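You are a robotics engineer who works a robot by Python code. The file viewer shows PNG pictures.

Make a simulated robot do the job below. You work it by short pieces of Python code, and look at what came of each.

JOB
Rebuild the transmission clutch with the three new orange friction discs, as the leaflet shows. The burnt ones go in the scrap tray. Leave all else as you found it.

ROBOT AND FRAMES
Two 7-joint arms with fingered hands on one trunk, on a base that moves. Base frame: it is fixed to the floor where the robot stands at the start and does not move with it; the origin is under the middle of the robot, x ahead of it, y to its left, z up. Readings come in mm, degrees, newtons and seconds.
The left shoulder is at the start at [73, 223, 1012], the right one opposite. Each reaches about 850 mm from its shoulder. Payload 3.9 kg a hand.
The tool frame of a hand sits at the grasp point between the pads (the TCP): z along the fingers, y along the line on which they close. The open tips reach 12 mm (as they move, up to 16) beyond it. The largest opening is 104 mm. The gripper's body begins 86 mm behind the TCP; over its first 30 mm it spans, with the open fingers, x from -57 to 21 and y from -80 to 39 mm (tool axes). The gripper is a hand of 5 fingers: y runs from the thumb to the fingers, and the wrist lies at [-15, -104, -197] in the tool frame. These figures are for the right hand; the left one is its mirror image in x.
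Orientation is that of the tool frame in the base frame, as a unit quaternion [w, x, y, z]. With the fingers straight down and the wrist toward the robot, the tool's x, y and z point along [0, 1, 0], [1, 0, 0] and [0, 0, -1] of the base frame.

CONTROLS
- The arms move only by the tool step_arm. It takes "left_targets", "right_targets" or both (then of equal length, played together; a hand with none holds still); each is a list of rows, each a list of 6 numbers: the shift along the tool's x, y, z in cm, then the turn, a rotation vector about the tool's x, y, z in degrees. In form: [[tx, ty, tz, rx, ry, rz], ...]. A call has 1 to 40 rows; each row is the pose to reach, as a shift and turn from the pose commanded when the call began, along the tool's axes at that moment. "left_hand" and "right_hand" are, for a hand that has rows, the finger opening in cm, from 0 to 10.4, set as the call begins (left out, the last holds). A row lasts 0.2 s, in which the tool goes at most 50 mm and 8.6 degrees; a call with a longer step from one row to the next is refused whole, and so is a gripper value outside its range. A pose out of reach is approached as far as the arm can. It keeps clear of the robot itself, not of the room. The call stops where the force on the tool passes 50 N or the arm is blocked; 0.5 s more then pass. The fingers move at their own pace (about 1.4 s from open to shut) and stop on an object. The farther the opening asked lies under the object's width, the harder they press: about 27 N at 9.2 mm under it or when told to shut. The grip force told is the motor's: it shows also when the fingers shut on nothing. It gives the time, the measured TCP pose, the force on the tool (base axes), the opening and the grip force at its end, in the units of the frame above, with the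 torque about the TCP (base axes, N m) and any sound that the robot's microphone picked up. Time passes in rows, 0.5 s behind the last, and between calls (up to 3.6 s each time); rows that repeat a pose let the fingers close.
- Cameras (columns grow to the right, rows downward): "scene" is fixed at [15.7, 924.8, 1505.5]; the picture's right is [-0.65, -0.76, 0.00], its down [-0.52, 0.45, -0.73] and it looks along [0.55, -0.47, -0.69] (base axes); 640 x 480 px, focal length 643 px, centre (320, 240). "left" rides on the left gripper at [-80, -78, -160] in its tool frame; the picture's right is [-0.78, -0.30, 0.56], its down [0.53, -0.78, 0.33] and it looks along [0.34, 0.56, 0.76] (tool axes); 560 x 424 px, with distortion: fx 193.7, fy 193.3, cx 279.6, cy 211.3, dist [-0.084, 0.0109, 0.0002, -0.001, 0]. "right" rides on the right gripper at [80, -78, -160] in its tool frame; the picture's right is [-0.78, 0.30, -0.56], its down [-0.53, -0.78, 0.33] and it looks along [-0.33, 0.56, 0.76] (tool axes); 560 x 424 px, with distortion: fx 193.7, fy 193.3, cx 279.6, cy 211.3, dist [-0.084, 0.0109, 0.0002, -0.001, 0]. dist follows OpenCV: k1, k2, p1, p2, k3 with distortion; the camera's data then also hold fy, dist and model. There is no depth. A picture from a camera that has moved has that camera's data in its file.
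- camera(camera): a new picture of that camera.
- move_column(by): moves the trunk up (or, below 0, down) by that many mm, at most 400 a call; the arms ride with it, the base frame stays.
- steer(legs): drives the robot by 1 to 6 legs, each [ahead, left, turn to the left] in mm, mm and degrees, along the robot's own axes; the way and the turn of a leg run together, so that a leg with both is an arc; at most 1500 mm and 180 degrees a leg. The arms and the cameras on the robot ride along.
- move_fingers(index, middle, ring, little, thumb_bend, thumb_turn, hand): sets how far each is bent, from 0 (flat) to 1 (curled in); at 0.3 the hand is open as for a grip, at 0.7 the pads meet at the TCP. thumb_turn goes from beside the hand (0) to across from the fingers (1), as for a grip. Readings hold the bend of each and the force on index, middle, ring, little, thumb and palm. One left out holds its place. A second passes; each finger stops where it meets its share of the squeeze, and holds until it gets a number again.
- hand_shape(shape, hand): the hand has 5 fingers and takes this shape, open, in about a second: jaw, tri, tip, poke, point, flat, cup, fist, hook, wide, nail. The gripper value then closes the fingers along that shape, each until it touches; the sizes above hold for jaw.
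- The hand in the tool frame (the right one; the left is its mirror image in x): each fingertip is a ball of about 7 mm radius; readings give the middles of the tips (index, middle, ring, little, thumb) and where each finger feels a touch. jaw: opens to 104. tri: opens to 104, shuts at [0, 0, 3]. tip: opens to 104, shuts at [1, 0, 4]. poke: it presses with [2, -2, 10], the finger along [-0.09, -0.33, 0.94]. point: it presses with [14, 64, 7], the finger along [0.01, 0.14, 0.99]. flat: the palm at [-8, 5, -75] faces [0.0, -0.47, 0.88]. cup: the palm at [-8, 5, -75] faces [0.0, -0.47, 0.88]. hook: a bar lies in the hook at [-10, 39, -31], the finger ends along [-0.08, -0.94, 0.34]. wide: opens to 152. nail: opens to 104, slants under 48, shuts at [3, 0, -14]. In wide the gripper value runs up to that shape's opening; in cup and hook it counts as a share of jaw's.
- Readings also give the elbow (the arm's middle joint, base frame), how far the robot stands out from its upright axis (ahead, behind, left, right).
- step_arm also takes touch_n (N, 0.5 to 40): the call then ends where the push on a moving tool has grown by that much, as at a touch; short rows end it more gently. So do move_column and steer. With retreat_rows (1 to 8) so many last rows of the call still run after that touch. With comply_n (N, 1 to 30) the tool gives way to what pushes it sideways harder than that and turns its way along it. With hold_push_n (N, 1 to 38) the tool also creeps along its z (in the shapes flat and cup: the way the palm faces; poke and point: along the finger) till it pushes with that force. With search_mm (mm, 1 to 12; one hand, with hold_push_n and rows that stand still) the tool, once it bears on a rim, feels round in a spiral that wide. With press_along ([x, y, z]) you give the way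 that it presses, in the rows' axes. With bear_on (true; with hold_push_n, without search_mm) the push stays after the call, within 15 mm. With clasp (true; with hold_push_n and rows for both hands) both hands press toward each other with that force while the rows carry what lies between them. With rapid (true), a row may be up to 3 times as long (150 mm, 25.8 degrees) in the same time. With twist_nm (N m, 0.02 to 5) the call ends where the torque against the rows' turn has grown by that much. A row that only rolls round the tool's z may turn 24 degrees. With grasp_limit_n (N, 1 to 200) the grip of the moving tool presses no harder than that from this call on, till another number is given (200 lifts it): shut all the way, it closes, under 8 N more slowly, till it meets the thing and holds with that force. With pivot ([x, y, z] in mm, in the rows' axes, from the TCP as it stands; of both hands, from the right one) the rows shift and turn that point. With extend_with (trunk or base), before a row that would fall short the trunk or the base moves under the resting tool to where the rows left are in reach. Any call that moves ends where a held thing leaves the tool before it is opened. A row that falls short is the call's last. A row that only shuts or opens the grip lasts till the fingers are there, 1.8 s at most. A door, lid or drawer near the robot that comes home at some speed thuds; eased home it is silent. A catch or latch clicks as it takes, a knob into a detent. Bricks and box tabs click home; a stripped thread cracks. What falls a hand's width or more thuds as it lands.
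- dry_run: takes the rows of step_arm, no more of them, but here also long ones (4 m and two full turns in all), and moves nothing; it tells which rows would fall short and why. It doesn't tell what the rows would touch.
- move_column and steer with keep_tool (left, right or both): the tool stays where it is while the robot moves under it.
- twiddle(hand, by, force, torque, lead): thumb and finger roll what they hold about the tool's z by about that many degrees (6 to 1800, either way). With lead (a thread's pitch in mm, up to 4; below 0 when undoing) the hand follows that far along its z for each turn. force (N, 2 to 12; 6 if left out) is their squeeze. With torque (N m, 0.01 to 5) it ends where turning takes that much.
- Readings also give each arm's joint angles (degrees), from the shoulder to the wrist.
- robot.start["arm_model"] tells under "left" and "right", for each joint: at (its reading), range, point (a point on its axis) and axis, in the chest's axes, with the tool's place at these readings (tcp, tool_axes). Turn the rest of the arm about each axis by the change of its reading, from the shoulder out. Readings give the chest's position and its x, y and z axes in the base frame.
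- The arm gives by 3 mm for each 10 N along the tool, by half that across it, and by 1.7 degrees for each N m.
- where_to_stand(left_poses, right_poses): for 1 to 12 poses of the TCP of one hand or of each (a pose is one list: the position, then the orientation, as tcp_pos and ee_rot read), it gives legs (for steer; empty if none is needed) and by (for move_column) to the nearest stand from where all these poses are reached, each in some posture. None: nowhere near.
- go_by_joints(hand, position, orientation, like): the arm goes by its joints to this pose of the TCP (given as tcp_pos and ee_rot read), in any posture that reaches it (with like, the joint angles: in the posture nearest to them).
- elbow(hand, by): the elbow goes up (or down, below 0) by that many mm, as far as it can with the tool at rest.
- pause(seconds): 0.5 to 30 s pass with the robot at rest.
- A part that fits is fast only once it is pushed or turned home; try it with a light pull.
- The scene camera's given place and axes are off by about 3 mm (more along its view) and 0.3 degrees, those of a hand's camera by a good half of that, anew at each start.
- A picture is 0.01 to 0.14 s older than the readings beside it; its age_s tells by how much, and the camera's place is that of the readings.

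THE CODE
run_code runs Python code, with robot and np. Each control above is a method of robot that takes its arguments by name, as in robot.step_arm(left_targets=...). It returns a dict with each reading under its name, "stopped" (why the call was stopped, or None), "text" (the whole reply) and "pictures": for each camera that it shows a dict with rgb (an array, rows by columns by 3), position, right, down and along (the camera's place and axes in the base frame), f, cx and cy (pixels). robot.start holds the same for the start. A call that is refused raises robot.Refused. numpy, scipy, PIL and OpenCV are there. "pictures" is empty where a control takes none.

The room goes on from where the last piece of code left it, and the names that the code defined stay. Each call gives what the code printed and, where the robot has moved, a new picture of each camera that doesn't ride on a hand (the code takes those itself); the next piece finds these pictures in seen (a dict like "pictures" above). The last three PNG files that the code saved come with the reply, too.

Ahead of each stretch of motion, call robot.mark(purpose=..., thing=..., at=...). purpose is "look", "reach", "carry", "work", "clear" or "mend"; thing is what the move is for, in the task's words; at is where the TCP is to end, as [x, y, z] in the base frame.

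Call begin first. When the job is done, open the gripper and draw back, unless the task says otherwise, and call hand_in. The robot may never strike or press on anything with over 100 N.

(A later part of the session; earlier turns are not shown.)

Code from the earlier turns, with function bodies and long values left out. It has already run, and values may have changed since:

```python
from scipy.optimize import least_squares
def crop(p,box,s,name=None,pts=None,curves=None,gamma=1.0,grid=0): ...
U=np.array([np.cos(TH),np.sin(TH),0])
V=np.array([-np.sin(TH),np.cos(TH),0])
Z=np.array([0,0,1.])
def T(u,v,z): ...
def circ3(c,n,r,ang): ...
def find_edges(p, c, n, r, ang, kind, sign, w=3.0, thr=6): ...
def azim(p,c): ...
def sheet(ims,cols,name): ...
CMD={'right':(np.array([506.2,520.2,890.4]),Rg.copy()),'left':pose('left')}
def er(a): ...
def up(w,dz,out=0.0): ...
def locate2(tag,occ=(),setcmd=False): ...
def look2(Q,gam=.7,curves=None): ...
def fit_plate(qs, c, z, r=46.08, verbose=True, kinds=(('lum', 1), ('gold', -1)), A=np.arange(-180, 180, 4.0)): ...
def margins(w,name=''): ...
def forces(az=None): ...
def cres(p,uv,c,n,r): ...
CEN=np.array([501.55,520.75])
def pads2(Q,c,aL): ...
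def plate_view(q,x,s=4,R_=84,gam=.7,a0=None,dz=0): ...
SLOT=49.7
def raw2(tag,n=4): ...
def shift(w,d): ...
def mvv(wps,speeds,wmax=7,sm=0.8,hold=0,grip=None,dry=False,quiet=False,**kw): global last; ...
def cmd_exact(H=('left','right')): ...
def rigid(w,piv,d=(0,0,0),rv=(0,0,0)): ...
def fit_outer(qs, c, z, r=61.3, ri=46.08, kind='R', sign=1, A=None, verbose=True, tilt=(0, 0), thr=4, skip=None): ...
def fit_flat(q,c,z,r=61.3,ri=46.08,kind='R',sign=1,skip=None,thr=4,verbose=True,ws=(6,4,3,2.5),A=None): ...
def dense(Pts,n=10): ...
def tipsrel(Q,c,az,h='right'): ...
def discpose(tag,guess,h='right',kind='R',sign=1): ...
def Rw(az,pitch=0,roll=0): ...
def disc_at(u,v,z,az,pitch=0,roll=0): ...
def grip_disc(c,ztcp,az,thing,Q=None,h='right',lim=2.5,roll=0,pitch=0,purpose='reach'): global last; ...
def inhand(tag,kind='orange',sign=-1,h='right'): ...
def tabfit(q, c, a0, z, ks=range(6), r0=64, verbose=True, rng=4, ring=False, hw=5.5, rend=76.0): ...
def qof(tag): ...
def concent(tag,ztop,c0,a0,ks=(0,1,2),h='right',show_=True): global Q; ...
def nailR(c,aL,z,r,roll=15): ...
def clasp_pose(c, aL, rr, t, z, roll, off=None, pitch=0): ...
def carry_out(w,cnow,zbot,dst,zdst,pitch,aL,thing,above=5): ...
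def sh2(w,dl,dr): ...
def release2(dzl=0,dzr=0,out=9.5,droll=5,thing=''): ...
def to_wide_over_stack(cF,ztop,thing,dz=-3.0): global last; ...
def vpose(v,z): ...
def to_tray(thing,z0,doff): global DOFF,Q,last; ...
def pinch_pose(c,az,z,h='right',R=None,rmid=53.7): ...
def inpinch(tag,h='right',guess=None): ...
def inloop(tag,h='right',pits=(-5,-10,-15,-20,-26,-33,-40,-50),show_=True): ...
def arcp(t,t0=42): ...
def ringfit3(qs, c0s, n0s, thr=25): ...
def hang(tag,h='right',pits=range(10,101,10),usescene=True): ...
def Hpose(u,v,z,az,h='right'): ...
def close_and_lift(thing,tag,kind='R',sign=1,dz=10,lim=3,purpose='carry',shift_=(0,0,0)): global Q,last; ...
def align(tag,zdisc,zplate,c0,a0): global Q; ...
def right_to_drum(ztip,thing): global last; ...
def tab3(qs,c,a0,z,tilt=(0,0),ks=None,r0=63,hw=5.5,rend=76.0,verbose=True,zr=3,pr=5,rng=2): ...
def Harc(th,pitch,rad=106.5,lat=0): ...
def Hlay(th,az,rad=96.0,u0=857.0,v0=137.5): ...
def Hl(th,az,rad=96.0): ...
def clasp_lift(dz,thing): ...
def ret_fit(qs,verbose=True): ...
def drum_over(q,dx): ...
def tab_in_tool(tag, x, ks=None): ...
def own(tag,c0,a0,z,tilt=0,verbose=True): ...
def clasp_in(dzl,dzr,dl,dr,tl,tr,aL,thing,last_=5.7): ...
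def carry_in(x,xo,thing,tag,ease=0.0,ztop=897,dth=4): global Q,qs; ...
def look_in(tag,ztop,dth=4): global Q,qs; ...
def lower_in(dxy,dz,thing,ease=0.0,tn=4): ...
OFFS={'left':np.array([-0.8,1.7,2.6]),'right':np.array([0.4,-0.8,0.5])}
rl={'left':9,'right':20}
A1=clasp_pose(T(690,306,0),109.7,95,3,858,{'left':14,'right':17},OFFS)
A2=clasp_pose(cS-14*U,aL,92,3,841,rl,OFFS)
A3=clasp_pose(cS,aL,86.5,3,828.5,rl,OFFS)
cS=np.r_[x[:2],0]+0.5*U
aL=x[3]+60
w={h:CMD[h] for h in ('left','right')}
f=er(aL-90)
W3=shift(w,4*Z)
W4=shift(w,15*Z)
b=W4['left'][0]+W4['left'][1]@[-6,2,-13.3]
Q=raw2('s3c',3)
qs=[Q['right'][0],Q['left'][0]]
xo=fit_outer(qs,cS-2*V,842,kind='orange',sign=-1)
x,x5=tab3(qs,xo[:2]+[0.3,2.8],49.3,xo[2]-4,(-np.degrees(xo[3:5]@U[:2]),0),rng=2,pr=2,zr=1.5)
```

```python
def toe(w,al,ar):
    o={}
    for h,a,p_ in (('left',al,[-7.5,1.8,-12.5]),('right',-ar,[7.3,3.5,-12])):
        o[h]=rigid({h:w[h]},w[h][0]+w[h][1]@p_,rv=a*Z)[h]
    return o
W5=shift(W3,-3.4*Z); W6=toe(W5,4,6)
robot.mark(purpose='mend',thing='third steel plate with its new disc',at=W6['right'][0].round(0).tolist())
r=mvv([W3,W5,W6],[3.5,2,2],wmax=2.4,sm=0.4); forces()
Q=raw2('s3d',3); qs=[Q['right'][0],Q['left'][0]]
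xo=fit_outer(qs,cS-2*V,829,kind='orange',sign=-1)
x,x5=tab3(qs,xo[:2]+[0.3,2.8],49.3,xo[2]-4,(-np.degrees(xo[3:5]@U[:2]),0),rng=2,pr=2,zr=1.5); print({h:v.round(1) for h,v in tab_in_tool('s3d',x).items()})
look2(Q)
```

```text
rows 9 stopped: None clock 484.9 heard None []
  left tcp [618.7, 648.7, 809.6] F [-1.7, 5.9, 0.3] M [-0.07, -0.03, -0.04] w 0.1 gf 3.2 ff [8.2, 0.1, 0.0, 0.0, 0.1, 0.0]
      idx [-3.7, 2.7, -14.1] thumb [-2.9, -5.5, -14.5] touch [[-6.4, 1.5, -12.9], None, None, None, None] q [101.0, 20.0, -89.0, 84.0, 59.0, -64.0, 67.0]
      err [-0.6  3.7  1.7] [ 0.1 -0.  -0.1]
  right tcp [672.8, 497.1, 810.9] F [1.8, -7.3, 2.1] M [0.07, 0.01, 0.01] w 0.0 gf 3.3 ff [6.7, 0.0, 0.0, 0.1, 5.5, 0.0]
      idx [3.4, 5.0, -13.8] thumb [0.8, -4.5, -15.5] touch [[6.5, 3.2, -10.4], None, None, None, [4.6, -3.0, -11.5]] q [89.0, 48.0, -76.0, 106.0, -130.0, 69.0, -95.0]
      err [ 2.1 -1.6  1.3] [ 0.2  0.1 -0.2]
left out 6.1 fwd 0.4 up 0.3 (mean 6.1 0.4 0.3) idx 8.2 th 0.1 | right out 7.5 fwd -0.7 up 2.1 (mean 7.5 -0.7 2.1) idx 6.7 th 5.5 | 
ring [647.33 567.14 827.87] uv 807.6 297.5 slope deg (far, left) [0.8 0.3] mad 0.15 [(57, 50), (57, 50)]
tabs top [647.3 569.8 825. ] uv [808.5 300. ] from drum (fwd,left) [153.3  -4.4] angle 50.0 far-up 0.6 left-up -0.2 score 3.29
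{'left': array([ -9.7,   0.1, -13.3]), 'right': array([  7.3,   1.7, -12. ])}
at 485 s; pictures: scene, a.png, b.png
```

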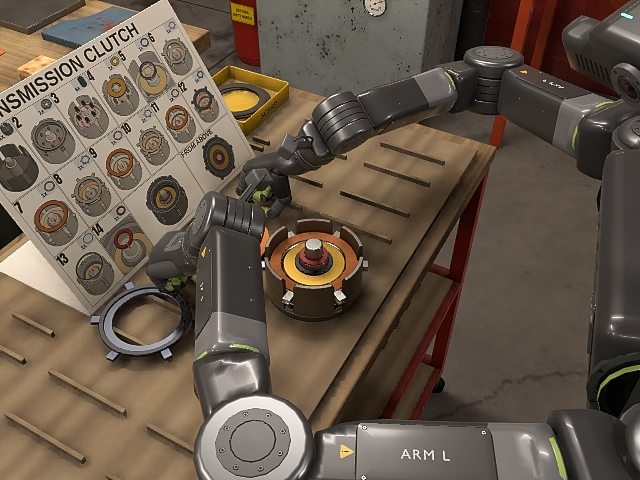

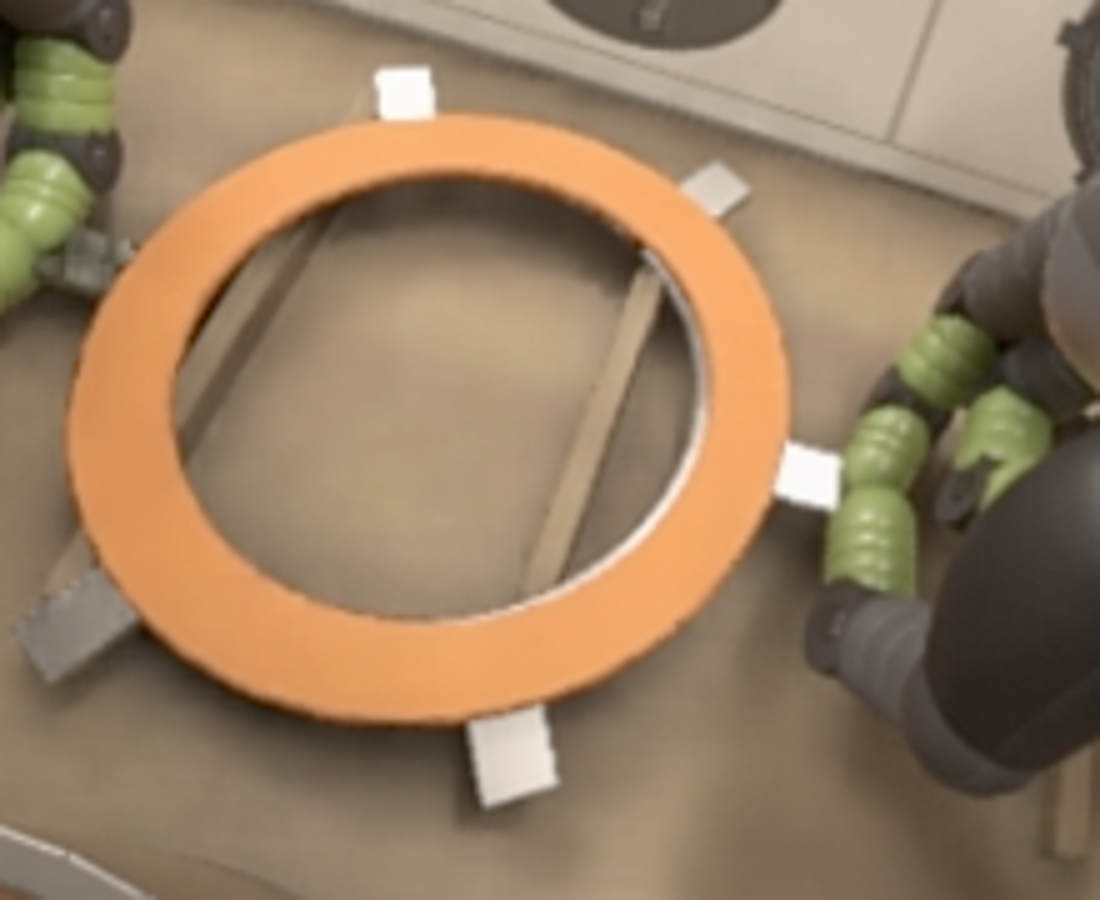

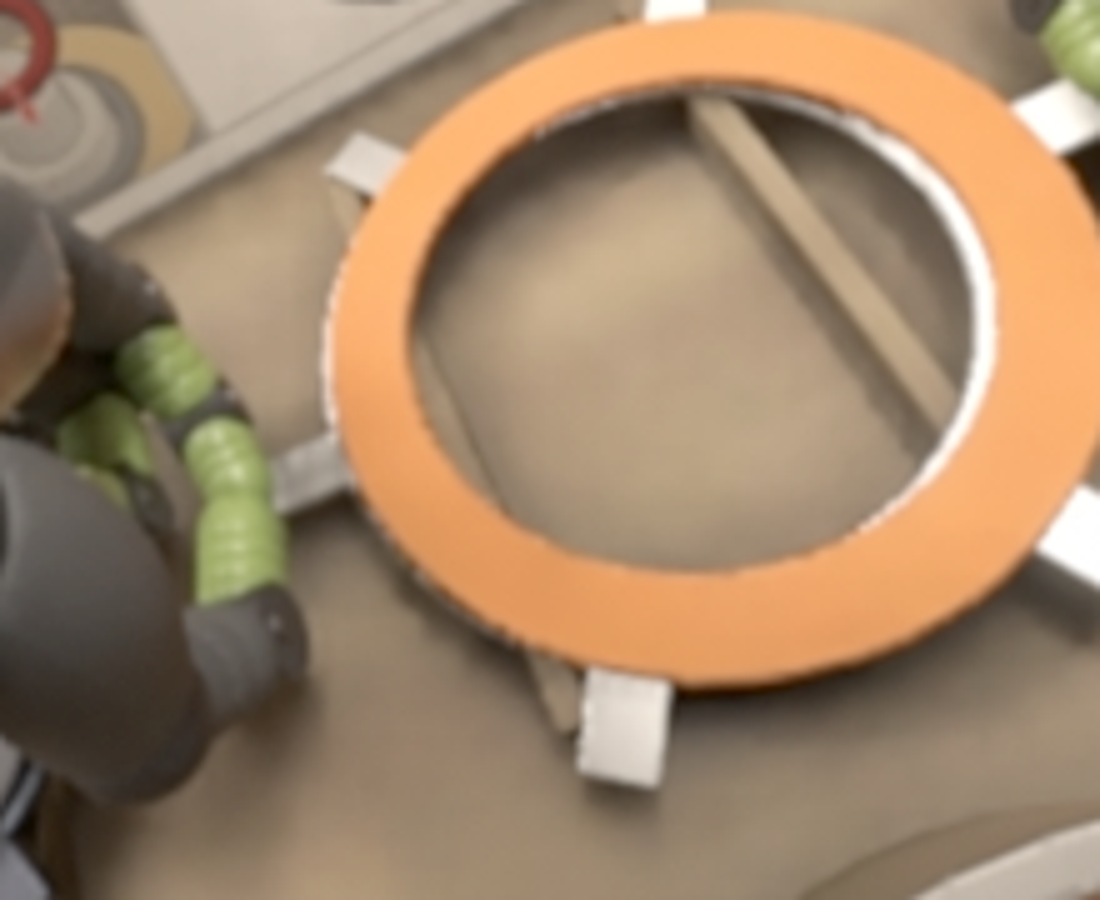

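```python
w={h:CMD[h] for h in ('left','right')}; f=er(aL-90)
W3=shift(w,4*Z); W4=shift(w,16*Z)
b=W4['left'][0]+W4['left'][1]@[-6,2,-13.3]; W4['left']=rigid({'left':W4['left']},b,0.3*er(aL),-8*f)['left']
robot.mark(purpose='carry',thing='third steel plate with its new disc',at=W4['right'][0].round(0).tolist())
r=mvv([W3,W4],[2,3.5],wmax=2.2,sm=0.4); forces()
Q=raw2('s3e',3); qs=[Q['right'][0],Q['left'][0]]
xo=fit_outer(qs,cS-2*V,842,kind='orange',sign=-1)
x,x5=tab3(qs,xo[:2]+[0.3,2.8],49.8,xo[2]-4,(-np.degrees(xo[3:5]@U[:2]),0),rng=2,pr=2,zr=1.5); print({h:v.round(1) for h,v in tab_in_tool('s3e',x).items()})
sheet([plate_view(q,x5,s=3.5,a0=x[3]) for q in qs],2,'c.png')
```

```text
rows 7 stopped: None clock 486.6 heard None []
  left tcp [618.3, 648.5, 824.6] F [-1.3, 5.4, -0.6] M [-0.06, -0.01, 0.0] w 0.1 gf 2.7 ff [7.9, 0.0, 0.1, 0.0, 0.0, 0.0]
      idx [-3.7, 2.7, -14.1] thumb [-2.9, -5.5, -14.5] touch [[-7.1, 0.0, -11.5], None, None, None, None] q [99.0, 23.0, -86.0, 85.0, 62.0, -61.0, 66.0]
      err [-1.6  5.1  1.1] [0.4 0.2 0.2]
  right tcp [670.8, 496.3, 823.1] F [1.7, -4.8, -0.9] M [0.09, 0.05, -0.01] w 0.0 gf 2.9 ff [7.3, 0.0, 0.0, 0.0, 3.1, 0.1]
      idx [3.4, 5.0, -13.8] thumb [0.9, -4.5, -15.2] touch [[6.7, 2.9, -9.5], None, None, None, [4.7, -1.9, -10.7]] q [90.0, 48.0, -76.0, 106.0, -129.0, 71.0, -96.0]
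      err [ 0.1 -2.4 -2.5] [-0.   0.1 -0.1]
left out 5.5 fwd 0.6 up -0.6 (mean 5.5 0.6 -0.6) idx 7.9 th 0.0 | right out 5.1 fwd 0.0 up -0.9 (mean 5.1 0.0 -0.9) idx 7.3 th 3.1 | 
ring [647.8  568.08 843.1 ] uv 808.4 298.2 slope deg (far, left) [-0.7  1.8] mad 0.14 [(57, 50), (57, 50)]
tabs top [647.8 570.9 839.8] uv [809.4 300.8] from drum (fwd,left) [154.2  -3.6] angle 49.5 far-up -0.5 left-up 1.1 score 3.34
{'left': array([ -9. ,  -0.5, -15.2]), 'right': array([  6.6,   1.8, -11.5])}
at 487 s; pictures: scene, c.png
```

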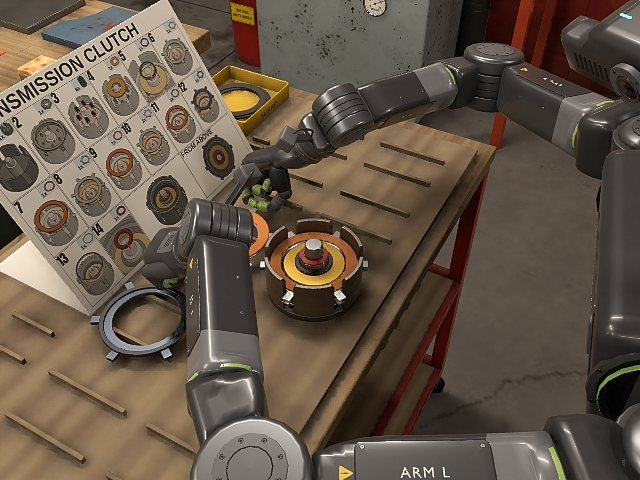

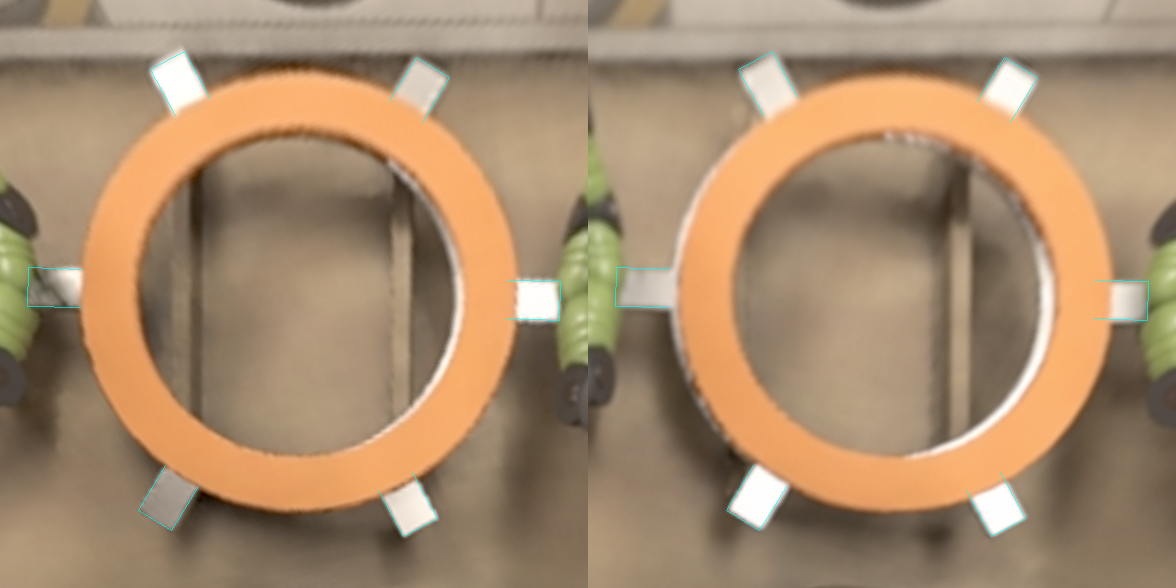

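```python
def carry_in(x,xo,thing,tag,ease=0.0,ztop=897,dth=4,dl=0,look=True,hi_=911):
    global Q,qs
    w={h:CMD[h] for h in ('left','right')}; pv=x[:3].copy(); mid=(x[:2]+xo[:2])/2
    d=np.r_[CEN-mid,0]+1.0*U; rv=(SLOT-x[3])*Z; hi=hi_-pv[2]
    g=lambda k,s=1: up(sh2(k,-s*dl/2*Z,s*dl/2*Z),0,ease/2)
    K1=g(rigid(w,pv,[0,0,14],0.3*rv),.5); K2=g(rigid(w,pv,0.06*d+(hi-8)*Z,rv)); K3=g(rigid(w,pv,0.35*d+hi*Z,rv)); K4=g(rigid(w,pv,d+(hi-1)*Z,rv)); K5=g(rigid(w,pv,d+(ztop-pv[2])*Z,rv))
    margins(K5)
    robot.mark(purpose='carry',thing=thing,at=K5['right'][0].round(0).tolist())
    r=mvv([K1,K2,K3,K4,K5],[7,13,15,15,7],sm=1.1); forces()
    if look: return look_in(tag,ztop,dth)
def look_in(tag,ztop,dth=4,off=(0,0)):
    global Q,qs
    Q=raw2(tag,4); qs=[Q['right'][0],Q['left'][0]]
    xo=fit_outer(qs,np.r_[CEN,0],ztop+dth,kind='orange',sign=-1)
    x,x5=tab3(qs,xo[:2]+off,SLOT,xo[2]-dth,(-np.degrees(xo[3:5]@U[:2]),0),rng=2,pr=2,zr=1.5)
    return x,xo
x,xo=carry_in(x,xo,'third steel plate with its new disc','s3f',ease=0.0,ztop=895,dl=2.4,look=False) or look_in('s3f',895,off=(0,2.8))
xr=ret_fit(qs); dx=xr-np.r_[CEN,860.4]
print('plate-drum',(x[:2]-xr[:2]).round(1),'disc-drum',(xo[:2]-xr[:2]).round(1))
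drum_over(qs[0],dx).save('a.png'); drum_over(qs[1],dx).save('b.png')
```

```text
l q[104, 37, -82, 122, 62, -75, 86] err 0.0 margin 22(j4) | r q[97, 51, -72, 137, -123, 91, -76] err 0.0 margin 7(j4)
rows 20 stopped: None clock 490.9 heard None []
  left tcp [471.1, 601.1, 879.1] F [-2.9, 6.1, -1.3] M [-0.09, -0.01, 0.04] w 0.1 gf 3.2 ff [9.0, 0.0, 0.1, 0.0, 0.1, 0.1]
      idx [-3.7, 2.7, -14.1] thumb [-2.9, -5.5, -14.5] touch [[-6.7, 2.0, -12.5], None, None, None, None] q [104.0, 38.0, -83.0, 122.0, 62.0, -75.0, 86.0]
      err [-3.1  4.7  1.6] [ 0.3  0.3 -0. ]
  right tcp [526.0, 450.8, 882.4] F [2.5, -7.0, 0.2] M [0.08, 0.04, -0.01] w 0.0 gf 3.4 ff [8.4, 0.0, 0.1, 0.0, 4.1, 0.1]
      idx [3.4, 5.0, -13.8] thumb [0.9, -4.5, -15.2] touch [[6.7, 2.4, -9.5], None, None, None, [6.0, -3.2, -11.0]] q [96.0, 52.0, -72.0, 137.0, -123.0, 90.0, -76.0]
      err [ 0.4 -1.1  0.4] [-0.   0.1 -0.3]
left out 6.7 fwd -0.7 up -1.3 (mean 6.7 -0.7 -1.3) idx 9.0 th 0.1 | right out 7.4 fwd 0.0 up 0.2 (mean 7.4 0.0 0.2) idx 8.4 th 4.1 | 
ring [500.78 521.84 898.17] uv 654.5 307.7 slope deg (far, left) [-1.4 -0.6] mad 0.25 [(57, 50), (57, 50)]
tabs top [500.9 524.7 895.1] uv [655.7 310.3] from drum (fwd,left) [0.3 2.4] angle 50.4 far-up -1.4 left-up -0.9 score 3.13
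retainer [500.52 521.86 859.38] d [-0.9 -0.4 -1. ] mad 0.29 [51, 40]
plate-drum [0.4 2.8] disc-drum [ 0.3 -0. ]
at 491 s; pictures: scene, a.png, b.png
```

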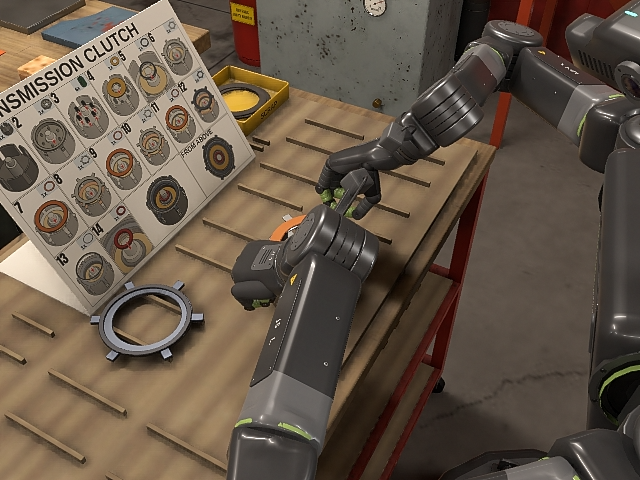

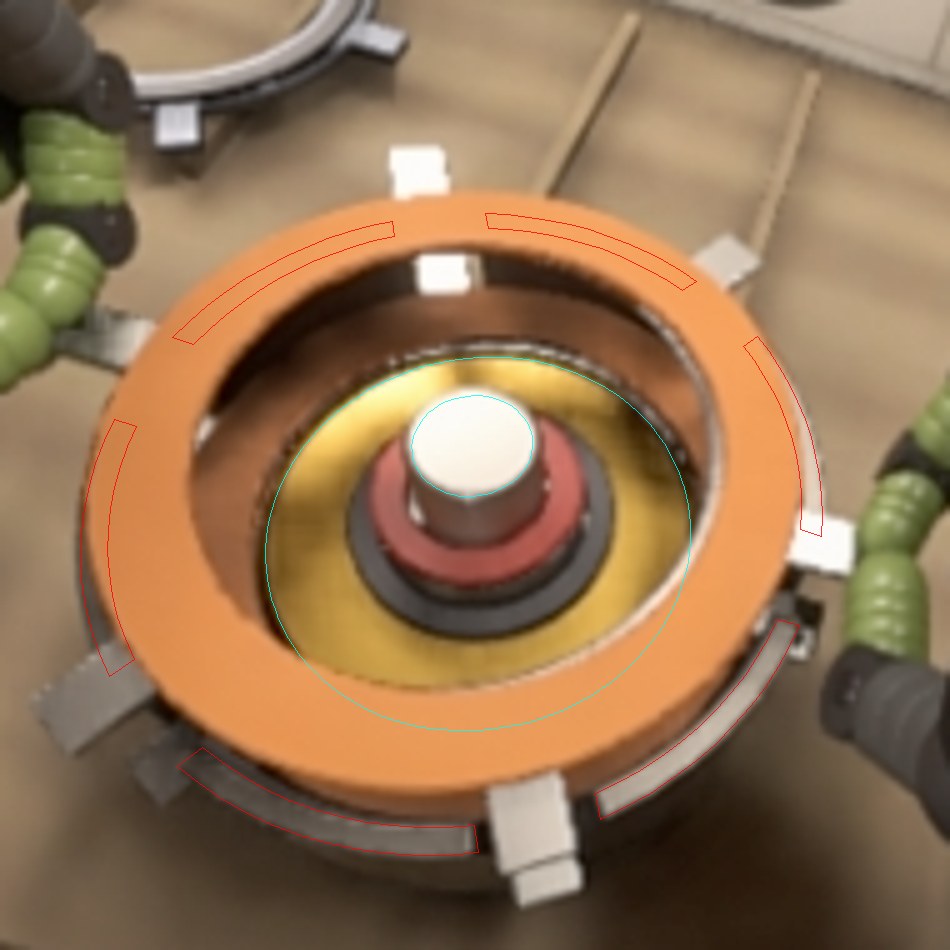

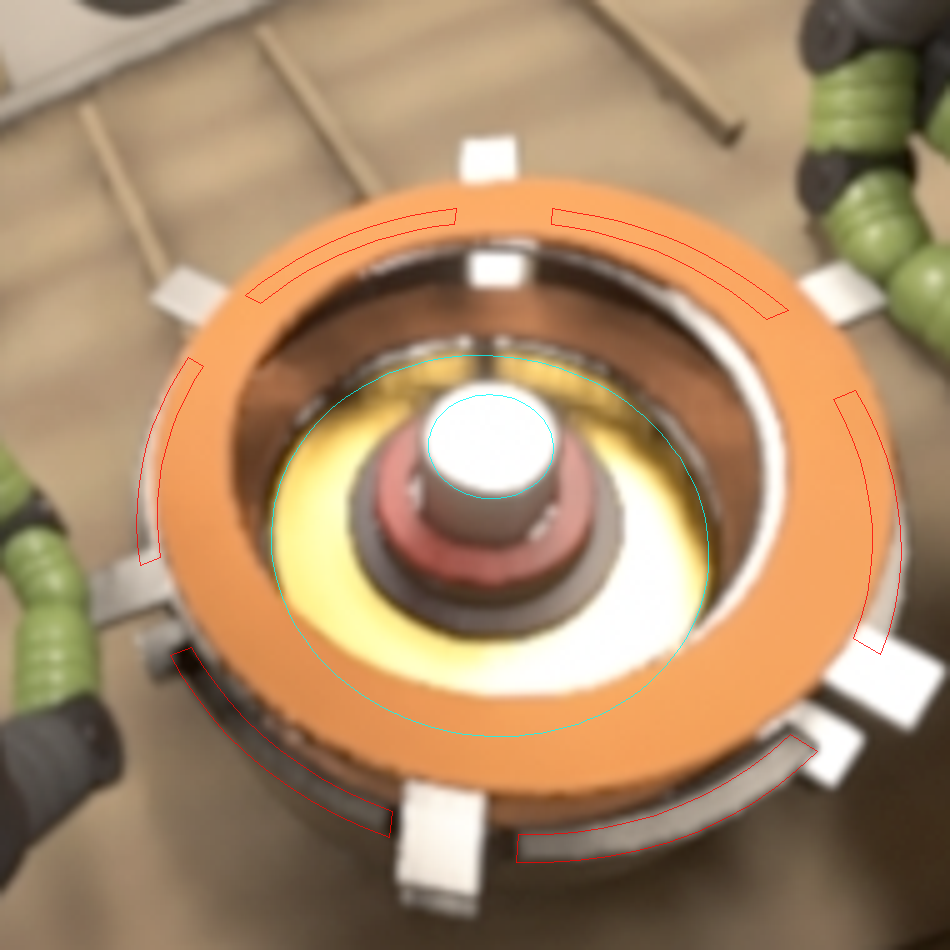

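```python
w={h:CMD[h] for h in ('left','right')}
K1=rigid(w,x[:3],[-0.3,-1.5,-5],-0.5*Z); K2=shift(K1,-14*Z); K3=shift(K1,-25.0*Z)
robot.mark(purpose='carry',thing='third steel plate with its new disc',at=K3['right'][0].round(0).tolist())
r=mvv([K1,K2,K3],[3,3.5,3.5],sm=0.5,touch_n=3); forces()
if r['stopped']: CMD.update(cmd_exact())
Q=locate2('s3g'); qs=[Q['right'][0],Q['left'][0]]
xo=fit_outer(qs,np.r_[CEN,0],870,kind='orange',sign=-1); x,x5=tab3(qs,xo[:2]+[0,2.8],SLOT,xo[2]-4,(0,0),rng=2,pr=2,zr=1.5)
look2(Q)
```

```text
rows 10 stopped: stopped in row 10 (left hand): the force on the tool changed by as much as was asked; the commanded pose now lies on the row's line, as far along as the tool got clock 493.7 heard None []
  left tcp [472.4, 600.3, 851.8] F [-1.5, 5.1, 1.6] M [-0.07, 0.0, -0.01] w 0.1 gf 3.3 ff [8.1, 0.0, 0.1, 0.0, 0.1, 0.0]
      idx [-3.7, 2.7, -14.1] thumb [-2.9, -5.5, -14.5] touch [[-6.7, 1.3, -11.2], None, None, None, None] q [102.0, 38.0, -86.0, 122.0, 58.0, -72.0, 88.0]
      err [-2.1  5.1 -0. ] [ 0.  -0.2  0.3]
  right tcp [525.7, 447.5, 853.1] F [2.8, -5.7, -1.4] M [0.05, 0.02, -0.01] w 0.0 gf 3.3 ff [7.0, 0.2, 0.1, 0.0, 3.2, 0.0]
      idx [3.4, 5.0, -13.8] thumb [0.0, -5.9, -15.2] touch [[6.5, 1.8, -9.8], None, None, None, [5.2, -2.3, -10.5]] q [93.0, 53.0, -75.0, 138.0, -128.0, 89.0, -75.0]
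      err [ 1.  -2.7  0.7] [-0.3  0.2 -0.1]
left out 5.3 fwd 0.3 up 1.6 (mean 5.3 0.3 1.6) idx 8.1 th 0.1 | right out 6.3 fwd 0.8 up -1.4 (mean 6.3 0.8 -1.4) idx 7.0 th 3.2 | 
right true [524.9 448.9 852.3] minus cmd [ 0.3 -1.2 -0.2] shift [0.2 1.9 0.6]
left true [473.3 599.7 851. ] minus cmd [-0.4  2.9 -0.3] shift [-1.2 -0.3 -0.9]
ring [501.29 521.37 868.25] uv 654.8 307.1 slope deg (far, left) [-0.   0.2] mad 0.19 [(57, 50), (56, 50)]
tabs top [501.  523.5 865.8] uv [655.3 309.2] from drum (fwd,left) [-0.   1.3] angle 49.7 far-up -0.4 left-up -0.8 score 3.23
at 494 s; pictures: scene, a.png, b.png
```

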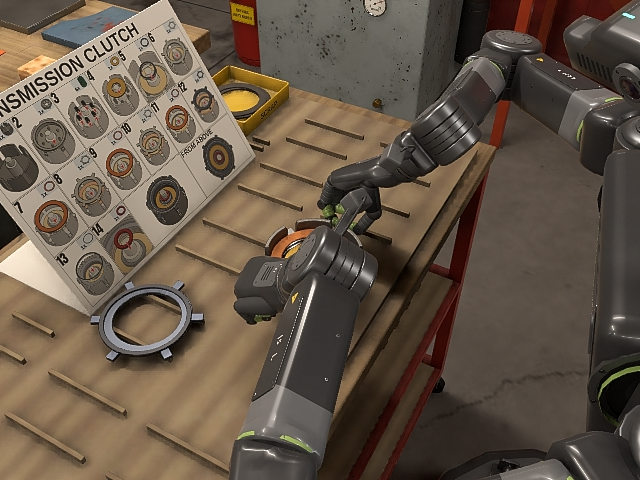

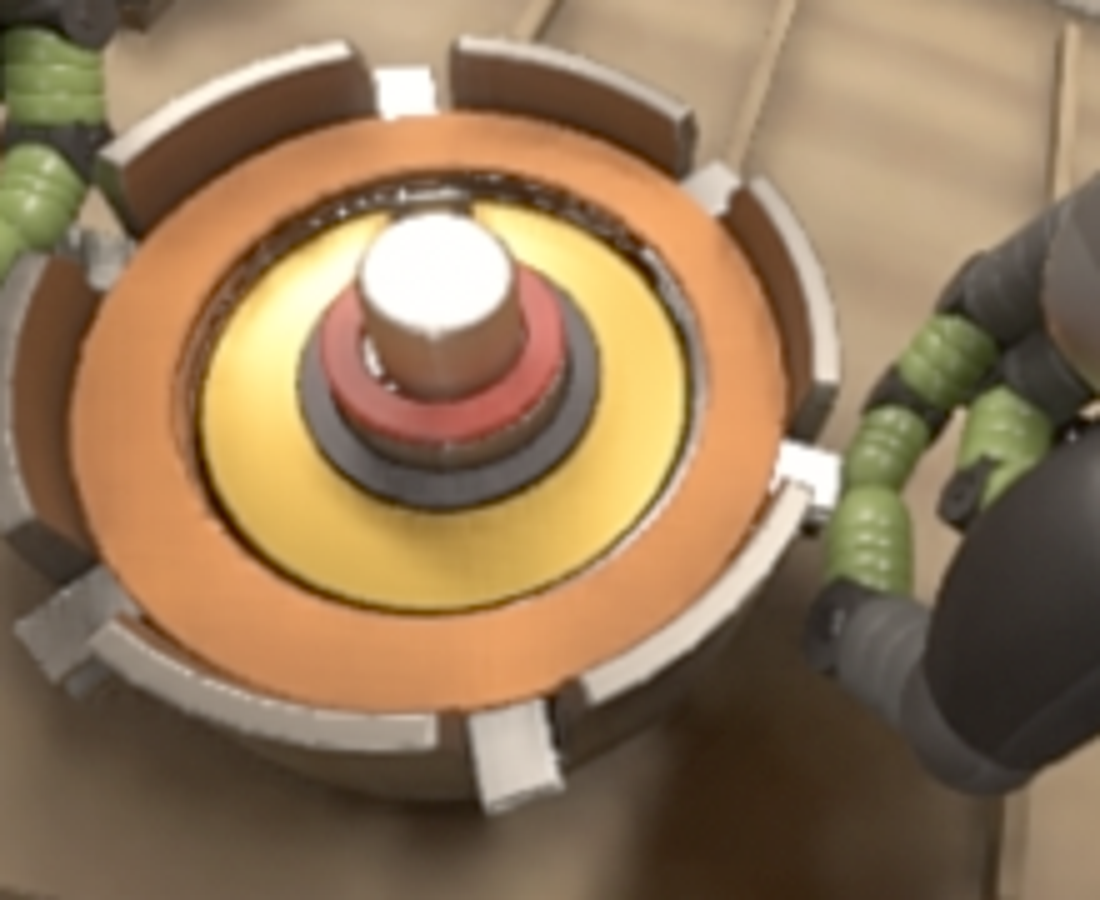

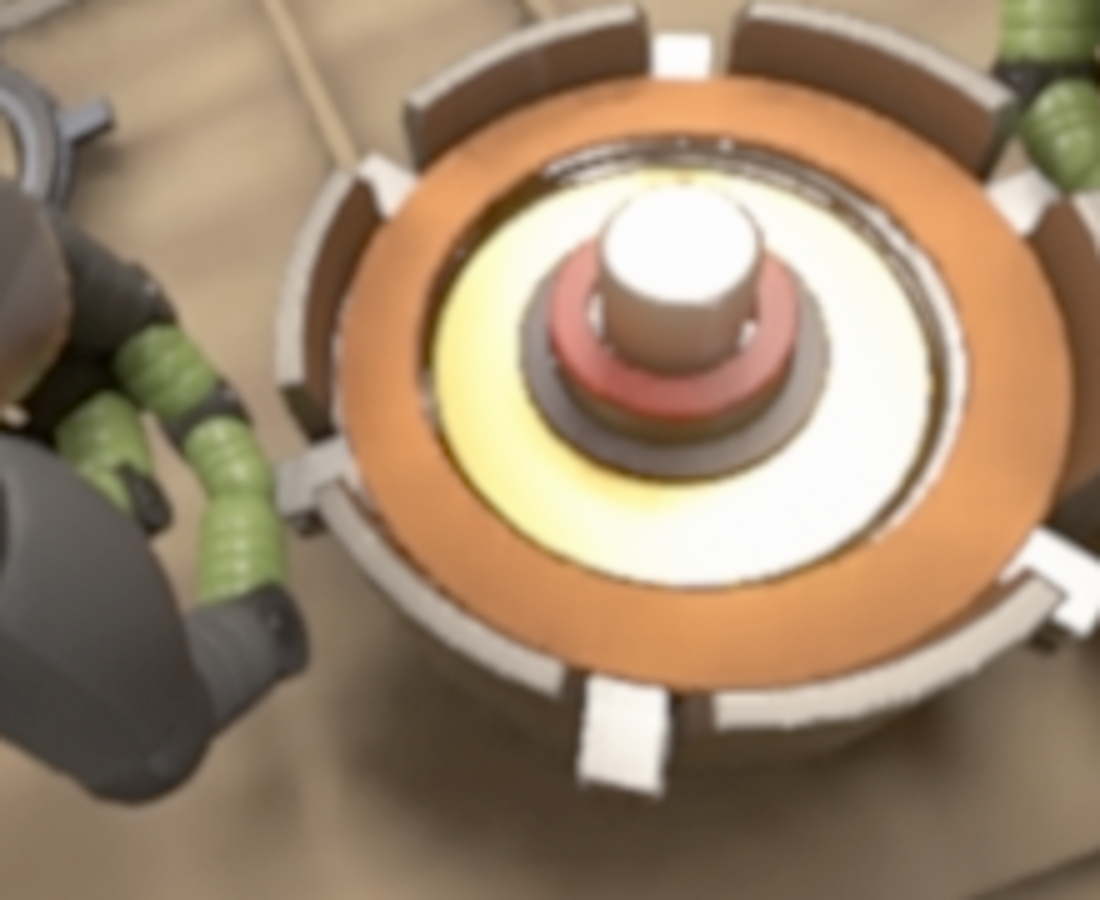

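```python
r=release2(-0.3,-1.6,out=10.5,droll=4,thing='third steel plate with its new disc')
cP=T(820,479,0); aL=111
OFFP={'left':np.array([-0.8,1.2,2.2]),'right':np.array([0.0,-0.3,0.3])}
B3=toe(clasp_pose(cP,aL,88,1.5,836,18,OFFP),4,4); margins(B3)
B0=toe(clasp_pose(T(690,308,0),109.7,97,3,868,16,OFFP),4,4); B1=toe(clasp_pose(T(790,322,0),110,97,3,866,17,OFFP),4,4); B2=up(shift(B3,22*Z-8*U-10*V),0,6)
if not r['stopped']:
    robot.mark(purpose='reach',thing='pressure plate with the snap ring',at=B3['right'][0].round(0).tolist())
    r=mvv([B0,B1,B2,B3],[18,32,32,9],wmax=3.5,sm=1.0)
Q=raw2('pa',4); qs=[Q['right'][0],Q['left'][0]]
x,x5=tab3(qs,cP,51,827,(0,0),rng=3,pr=1.5,zr=2,r0=67)
for q in qs: tabfit(q,x[:2],x[3],826.6,r0=67)
pads2(Q,x[:2],x[3]+60); own('pa',x[:2],x[3],826.6)
sheet([plate_view(q,x5,s=4.5,a0=x[3],dz=5) for q in qs],2,'c.png'); look2(Q)
```

```text
rows 6 stopped: None clock 495.4 heard None []
  left tcp [469.2, 609.1, 850.6] F [0.2, -0.1, -0.7] M [0.03, -0.03, 0.02] w 0.1 gf 2.6 ff [0.1, 0.1, 0.0, 0.1, 0.0, 0.0]
      idx [-3.7, 2.7, -14.1] thumb [-2.9, -5.5, -14.5] touch None q [104.0, 38.0, -86.0, 122.0, 58.0, -74.0, 85.0]
      err [-0.7  1.4 -0.4] [-0.1 -0.1 -0.1]
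  right tcp [528.6, 439.7, 851.7] F [0.2, 0.5, 0.2] M [-0.02, -0.02, -0.04] w 0.0 gf 2.7 ff [0.0, 0.0, 0.1, 0.0, 0.0, 0.0]
      idx [3.4, 5.0, -13.8] thumb [2.0, -5.9, -15.1] touch None q [94.0, 52.0, -76.0, 138.0, -127.0, 92.0, -76.0]
      err [0.2 0.5 0.9] [-0.3  0.2 -0.1]
left out -0.2 fwd 0.2 up -0.7 (mean -0.2 0.2 -0.7) idx 0.1 th 0.0 | right out -0.4 fwd 0.4 up 0.2 (mean -0.4 0.4 0.2) idx 0.0 th 0.0 | 
 l q[95, 42, -80, 81, 76, -54, 41] err 0.0 margin 61(j6) | r q[95, 19, -80, 86, -132, 75, -92] err 0.0 margin 32(j5)
rows 16 stopped: None clock 499.6 heard None []
  left tcp [561.3, 820.9, 820.1] F [0.3, 0.5, 0.0] M [0.01, 0.01, 0.03] w 0.1 gf 3.3 ff [0.0, 0.0, 0.0, 0.1, 0.0, 0.0]
      idx [-3.7, 2.7, -14.1] thumb [-2.9, -5.5, -14.5] touch None q [96.0, 42.0, -83.0, 81.0, 76.0, -53.0, 42.0]
      err [-0.4  0.2  0.7] [-0.1  0.1  0.1]
  right tcp [624.6, 658.8, 821.1] F [-0.3, 0.4, 0.3] M [0.01, 0.0, 0.01] w 0.0 gf 3.1 ff [0.0, 0.0, 0.0, 0.1, 0.0, 0.0]
      idx [3.4, 5.0, -13.8] thumb [2.0, -5.9, -15.1] touch None q [94.0, 20.0, -79.0, 86.0, -133.0, 75.0, -93.0]
      err [ 1.1 -0.5 -0.1] [-0.1 -0.2  0. ]
tabs top [593.9 740.6 827.8] uv [819.8 478.6] from drum (fwd,left) [160.6 174.4] angle 51.1 far-up 0.6 left-up 0.1 score 3.10
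Rpa tabs centre [593.36 740.66] uv 819.4 478.8 angle 51.14 score 3.18
Lpa tabs centre [595.11 740.68] uv 821.0 478.2 angle 51.17 score 3.14
left idx,thumb (r,t,z) cam [[86.2, 2.9, 833.8], [86.5, -5.3, 834.0]]  enc [[87.7, 1.2, 834.6], [88.0, -7.1, 834.8]]
right idx,thumb (r,t,z) cam [[88.8, 3.0, 836.8], [89.8, -8.0, 837.6]]  enc [[88.7, 4.1, 835.3], [89.7, -6.9, 836.1]]
pa left tab in tool [-11.3   0.2  -4. ] TCP rel (r,t,z) [ 9.5 -0.8 -7.3] tips [[10.5, 1.8, 7.2], [10.8, -6.4, 7.4]] enc z 820.1 cam z 819.3
pa right tab in tool [12.4  0.7 -0.2] TCP rel (r,t,z) [11.7 -1.5 -4. ] tips [[13.0, 3.4, 10.2], [14.0, -7.6, 11.0]] enc z 821.1 cam z 822.6
at 500 s; pictures: scene, c.png, a.png, b.png
```

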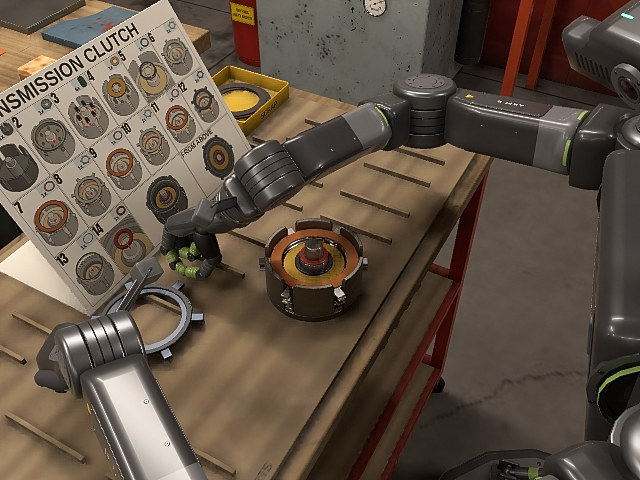

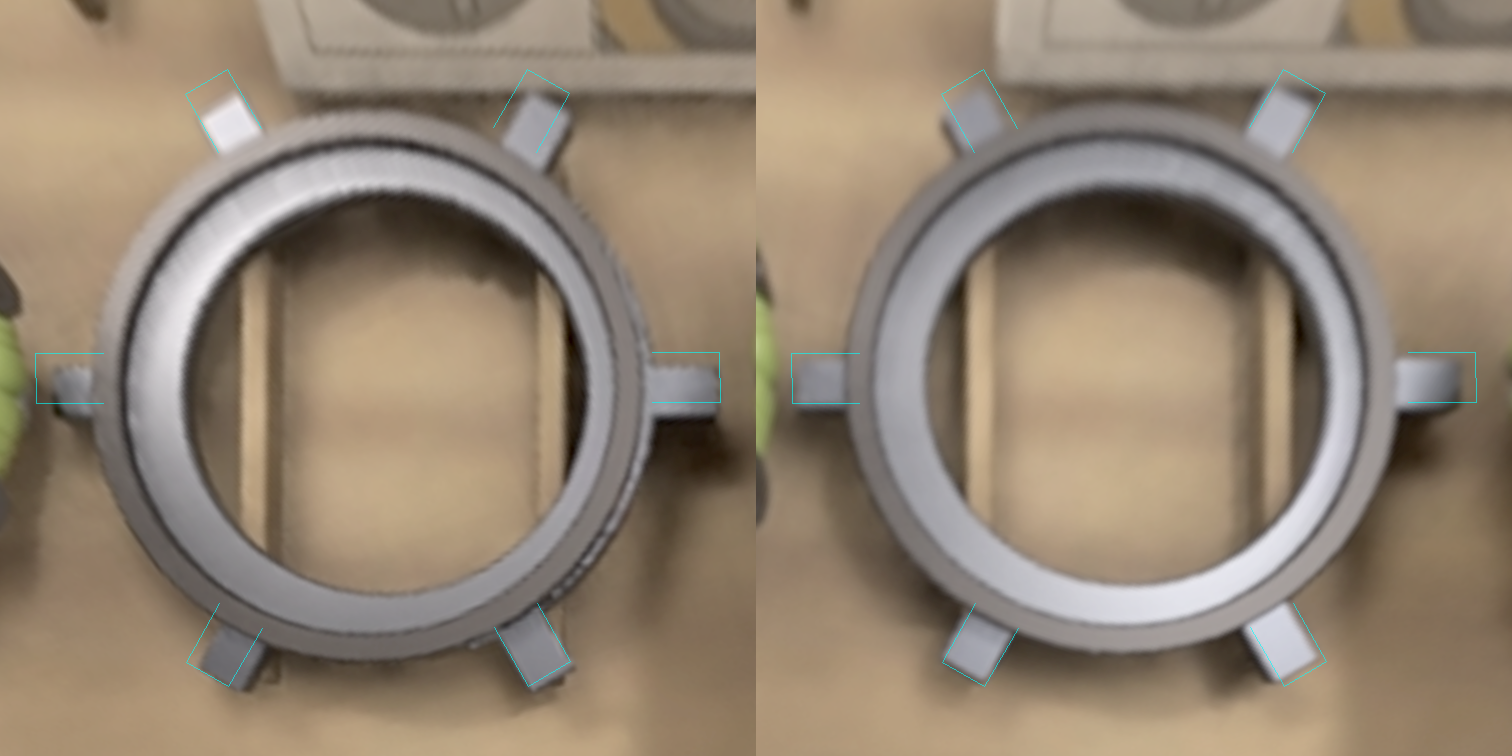

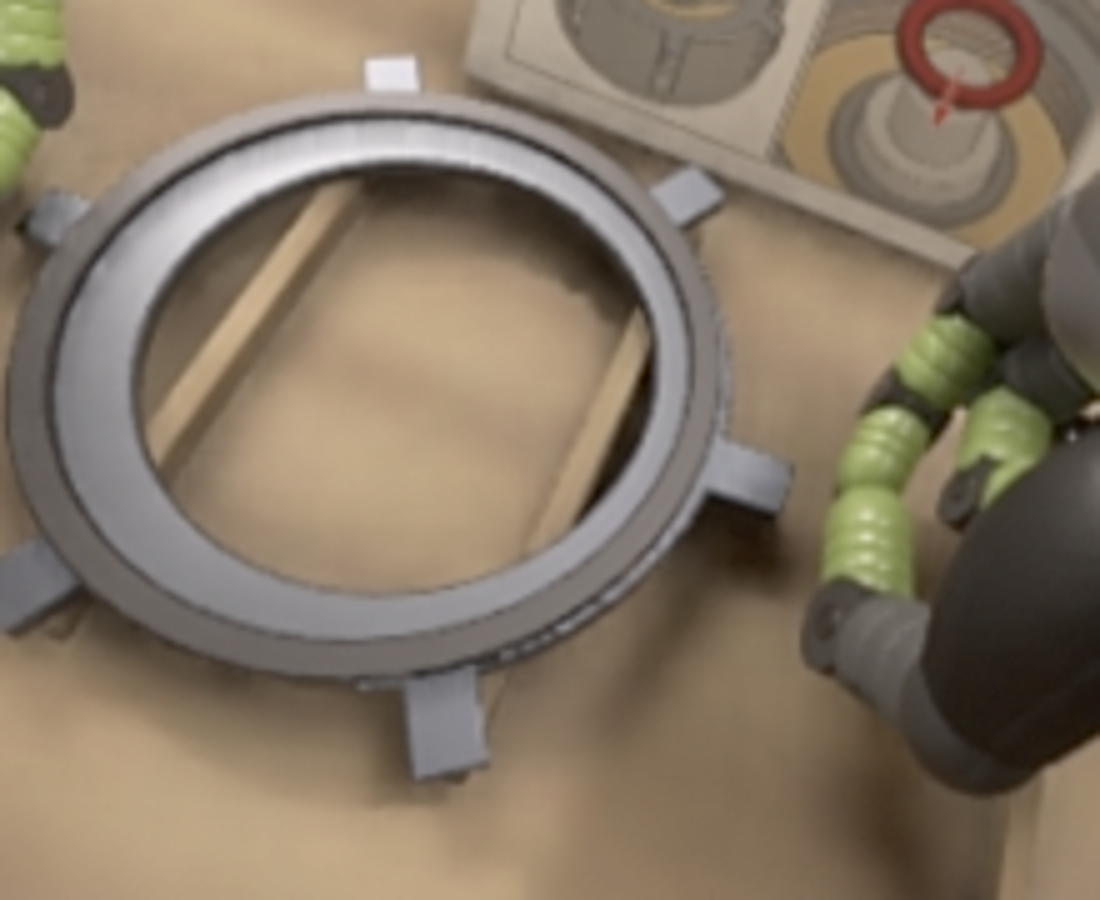

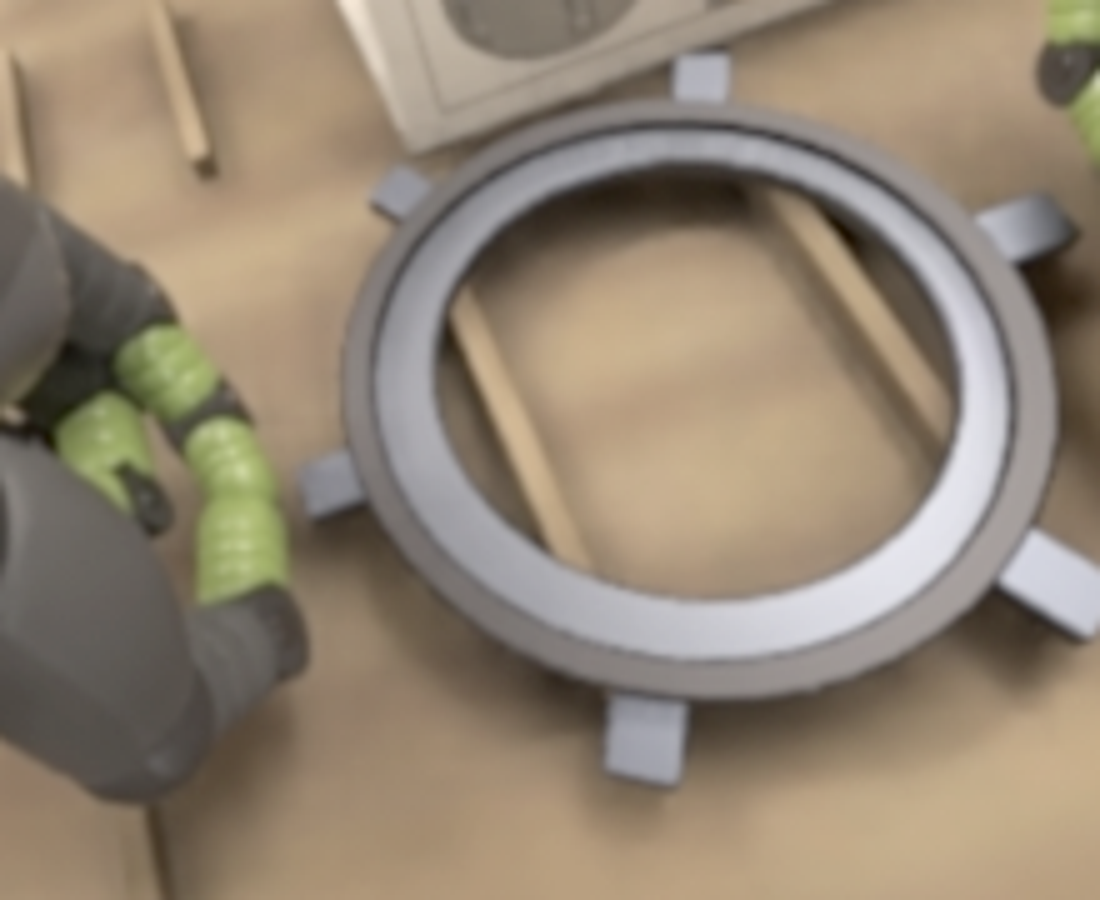

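```python
def snapring(qs,c,z,verbose=True,tilt=False):
    # near inner top edge (ring against the bright plate) and far inner top edge (top against the dark inner face)
    x=np.r_[c[:2],z,0,0]; A=np.arange(-180,180,3.)
    for w in (4,2.5,1.8,1.5):
        E=[]; n=np.r_[x[3:5],1]/np.linalg.norm(np.r_[x[3:5],1])
        for q in qs:
            az=azim(q,x[:2]); rel=np.abs((A-az+180)%360-180)
            E.append(np.r_[find_edges(q,x[:3],n,56,A[rel<70],'lum',-1,w,4),find_edges(q,x[:3],n,56,A[rel>115],'lum',1,w,4)])
        f=lambda x:np.concatenate([cres(q,e,x[:3],np.r_[x[3:5],1]/np.linalg.norm(np.r_[x[3:5],1]),56) for q,e in zip(qs,E)]+[(0 if tilt else 500)*x[3:5]])
        s=least_squares(f,x,loss='cauchy',f_scale=.4,x_scale=[1,1,1,.02,.02]); x=s.x
    if verbose: print('snap ring',x[:3].round(2),'uv',(x[:2]@np.c_[U[:2],V[:2]]).round(1),'slope',(-np.degrees(x[3:5]@np.c_[U[:2],V[:2]])).round(1),'mad',np.median(np.abs(s.fun)).round(2),[len(e) for e in E])
    return x
xs=snapring(qs,T(818,481.5,0),831)
xp=fit_plate(qs,x[:2],827,kinds=(('lum',1),('lum',1)))
print('P inner uv',xp[:2]@np.c_[U[:2],V[:2]],'ring-P',((xs[:2]-x[:2])@np.c_[U[:2],V[:2]]).round(1),((xs[:2]-xp[:2])@np.c_[U[:2],V[:2]]).round(1))
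cur=[(circ3(xs[:3],Z,r_,np.arange(0,361,3.)),(0,255,255,170)) for r_ in (56,61.3)]+[(circ3(xp[:3],Z,46.08,np.arange(0,361,3.)),(255,0,0,170))]
look2(Q,curves=cur)
```

```text
snap ring [592.37 743.81 831.46] uv [819.6 482.1] slope [ 1.1 -1.3] mad 0.23 [90, 43]
plate [593.8  740.84 828.99] d(u,v) from drum [168.4 167.2] slope deg (far side, left side) [-0.7 -0.4] mad 0.36 [70, 73]
P inner uv [819.85 478.83] ring-P [-0.2  3.5] [-0.3  3.3]
at 500 s; pictures: a.png, b.png
```

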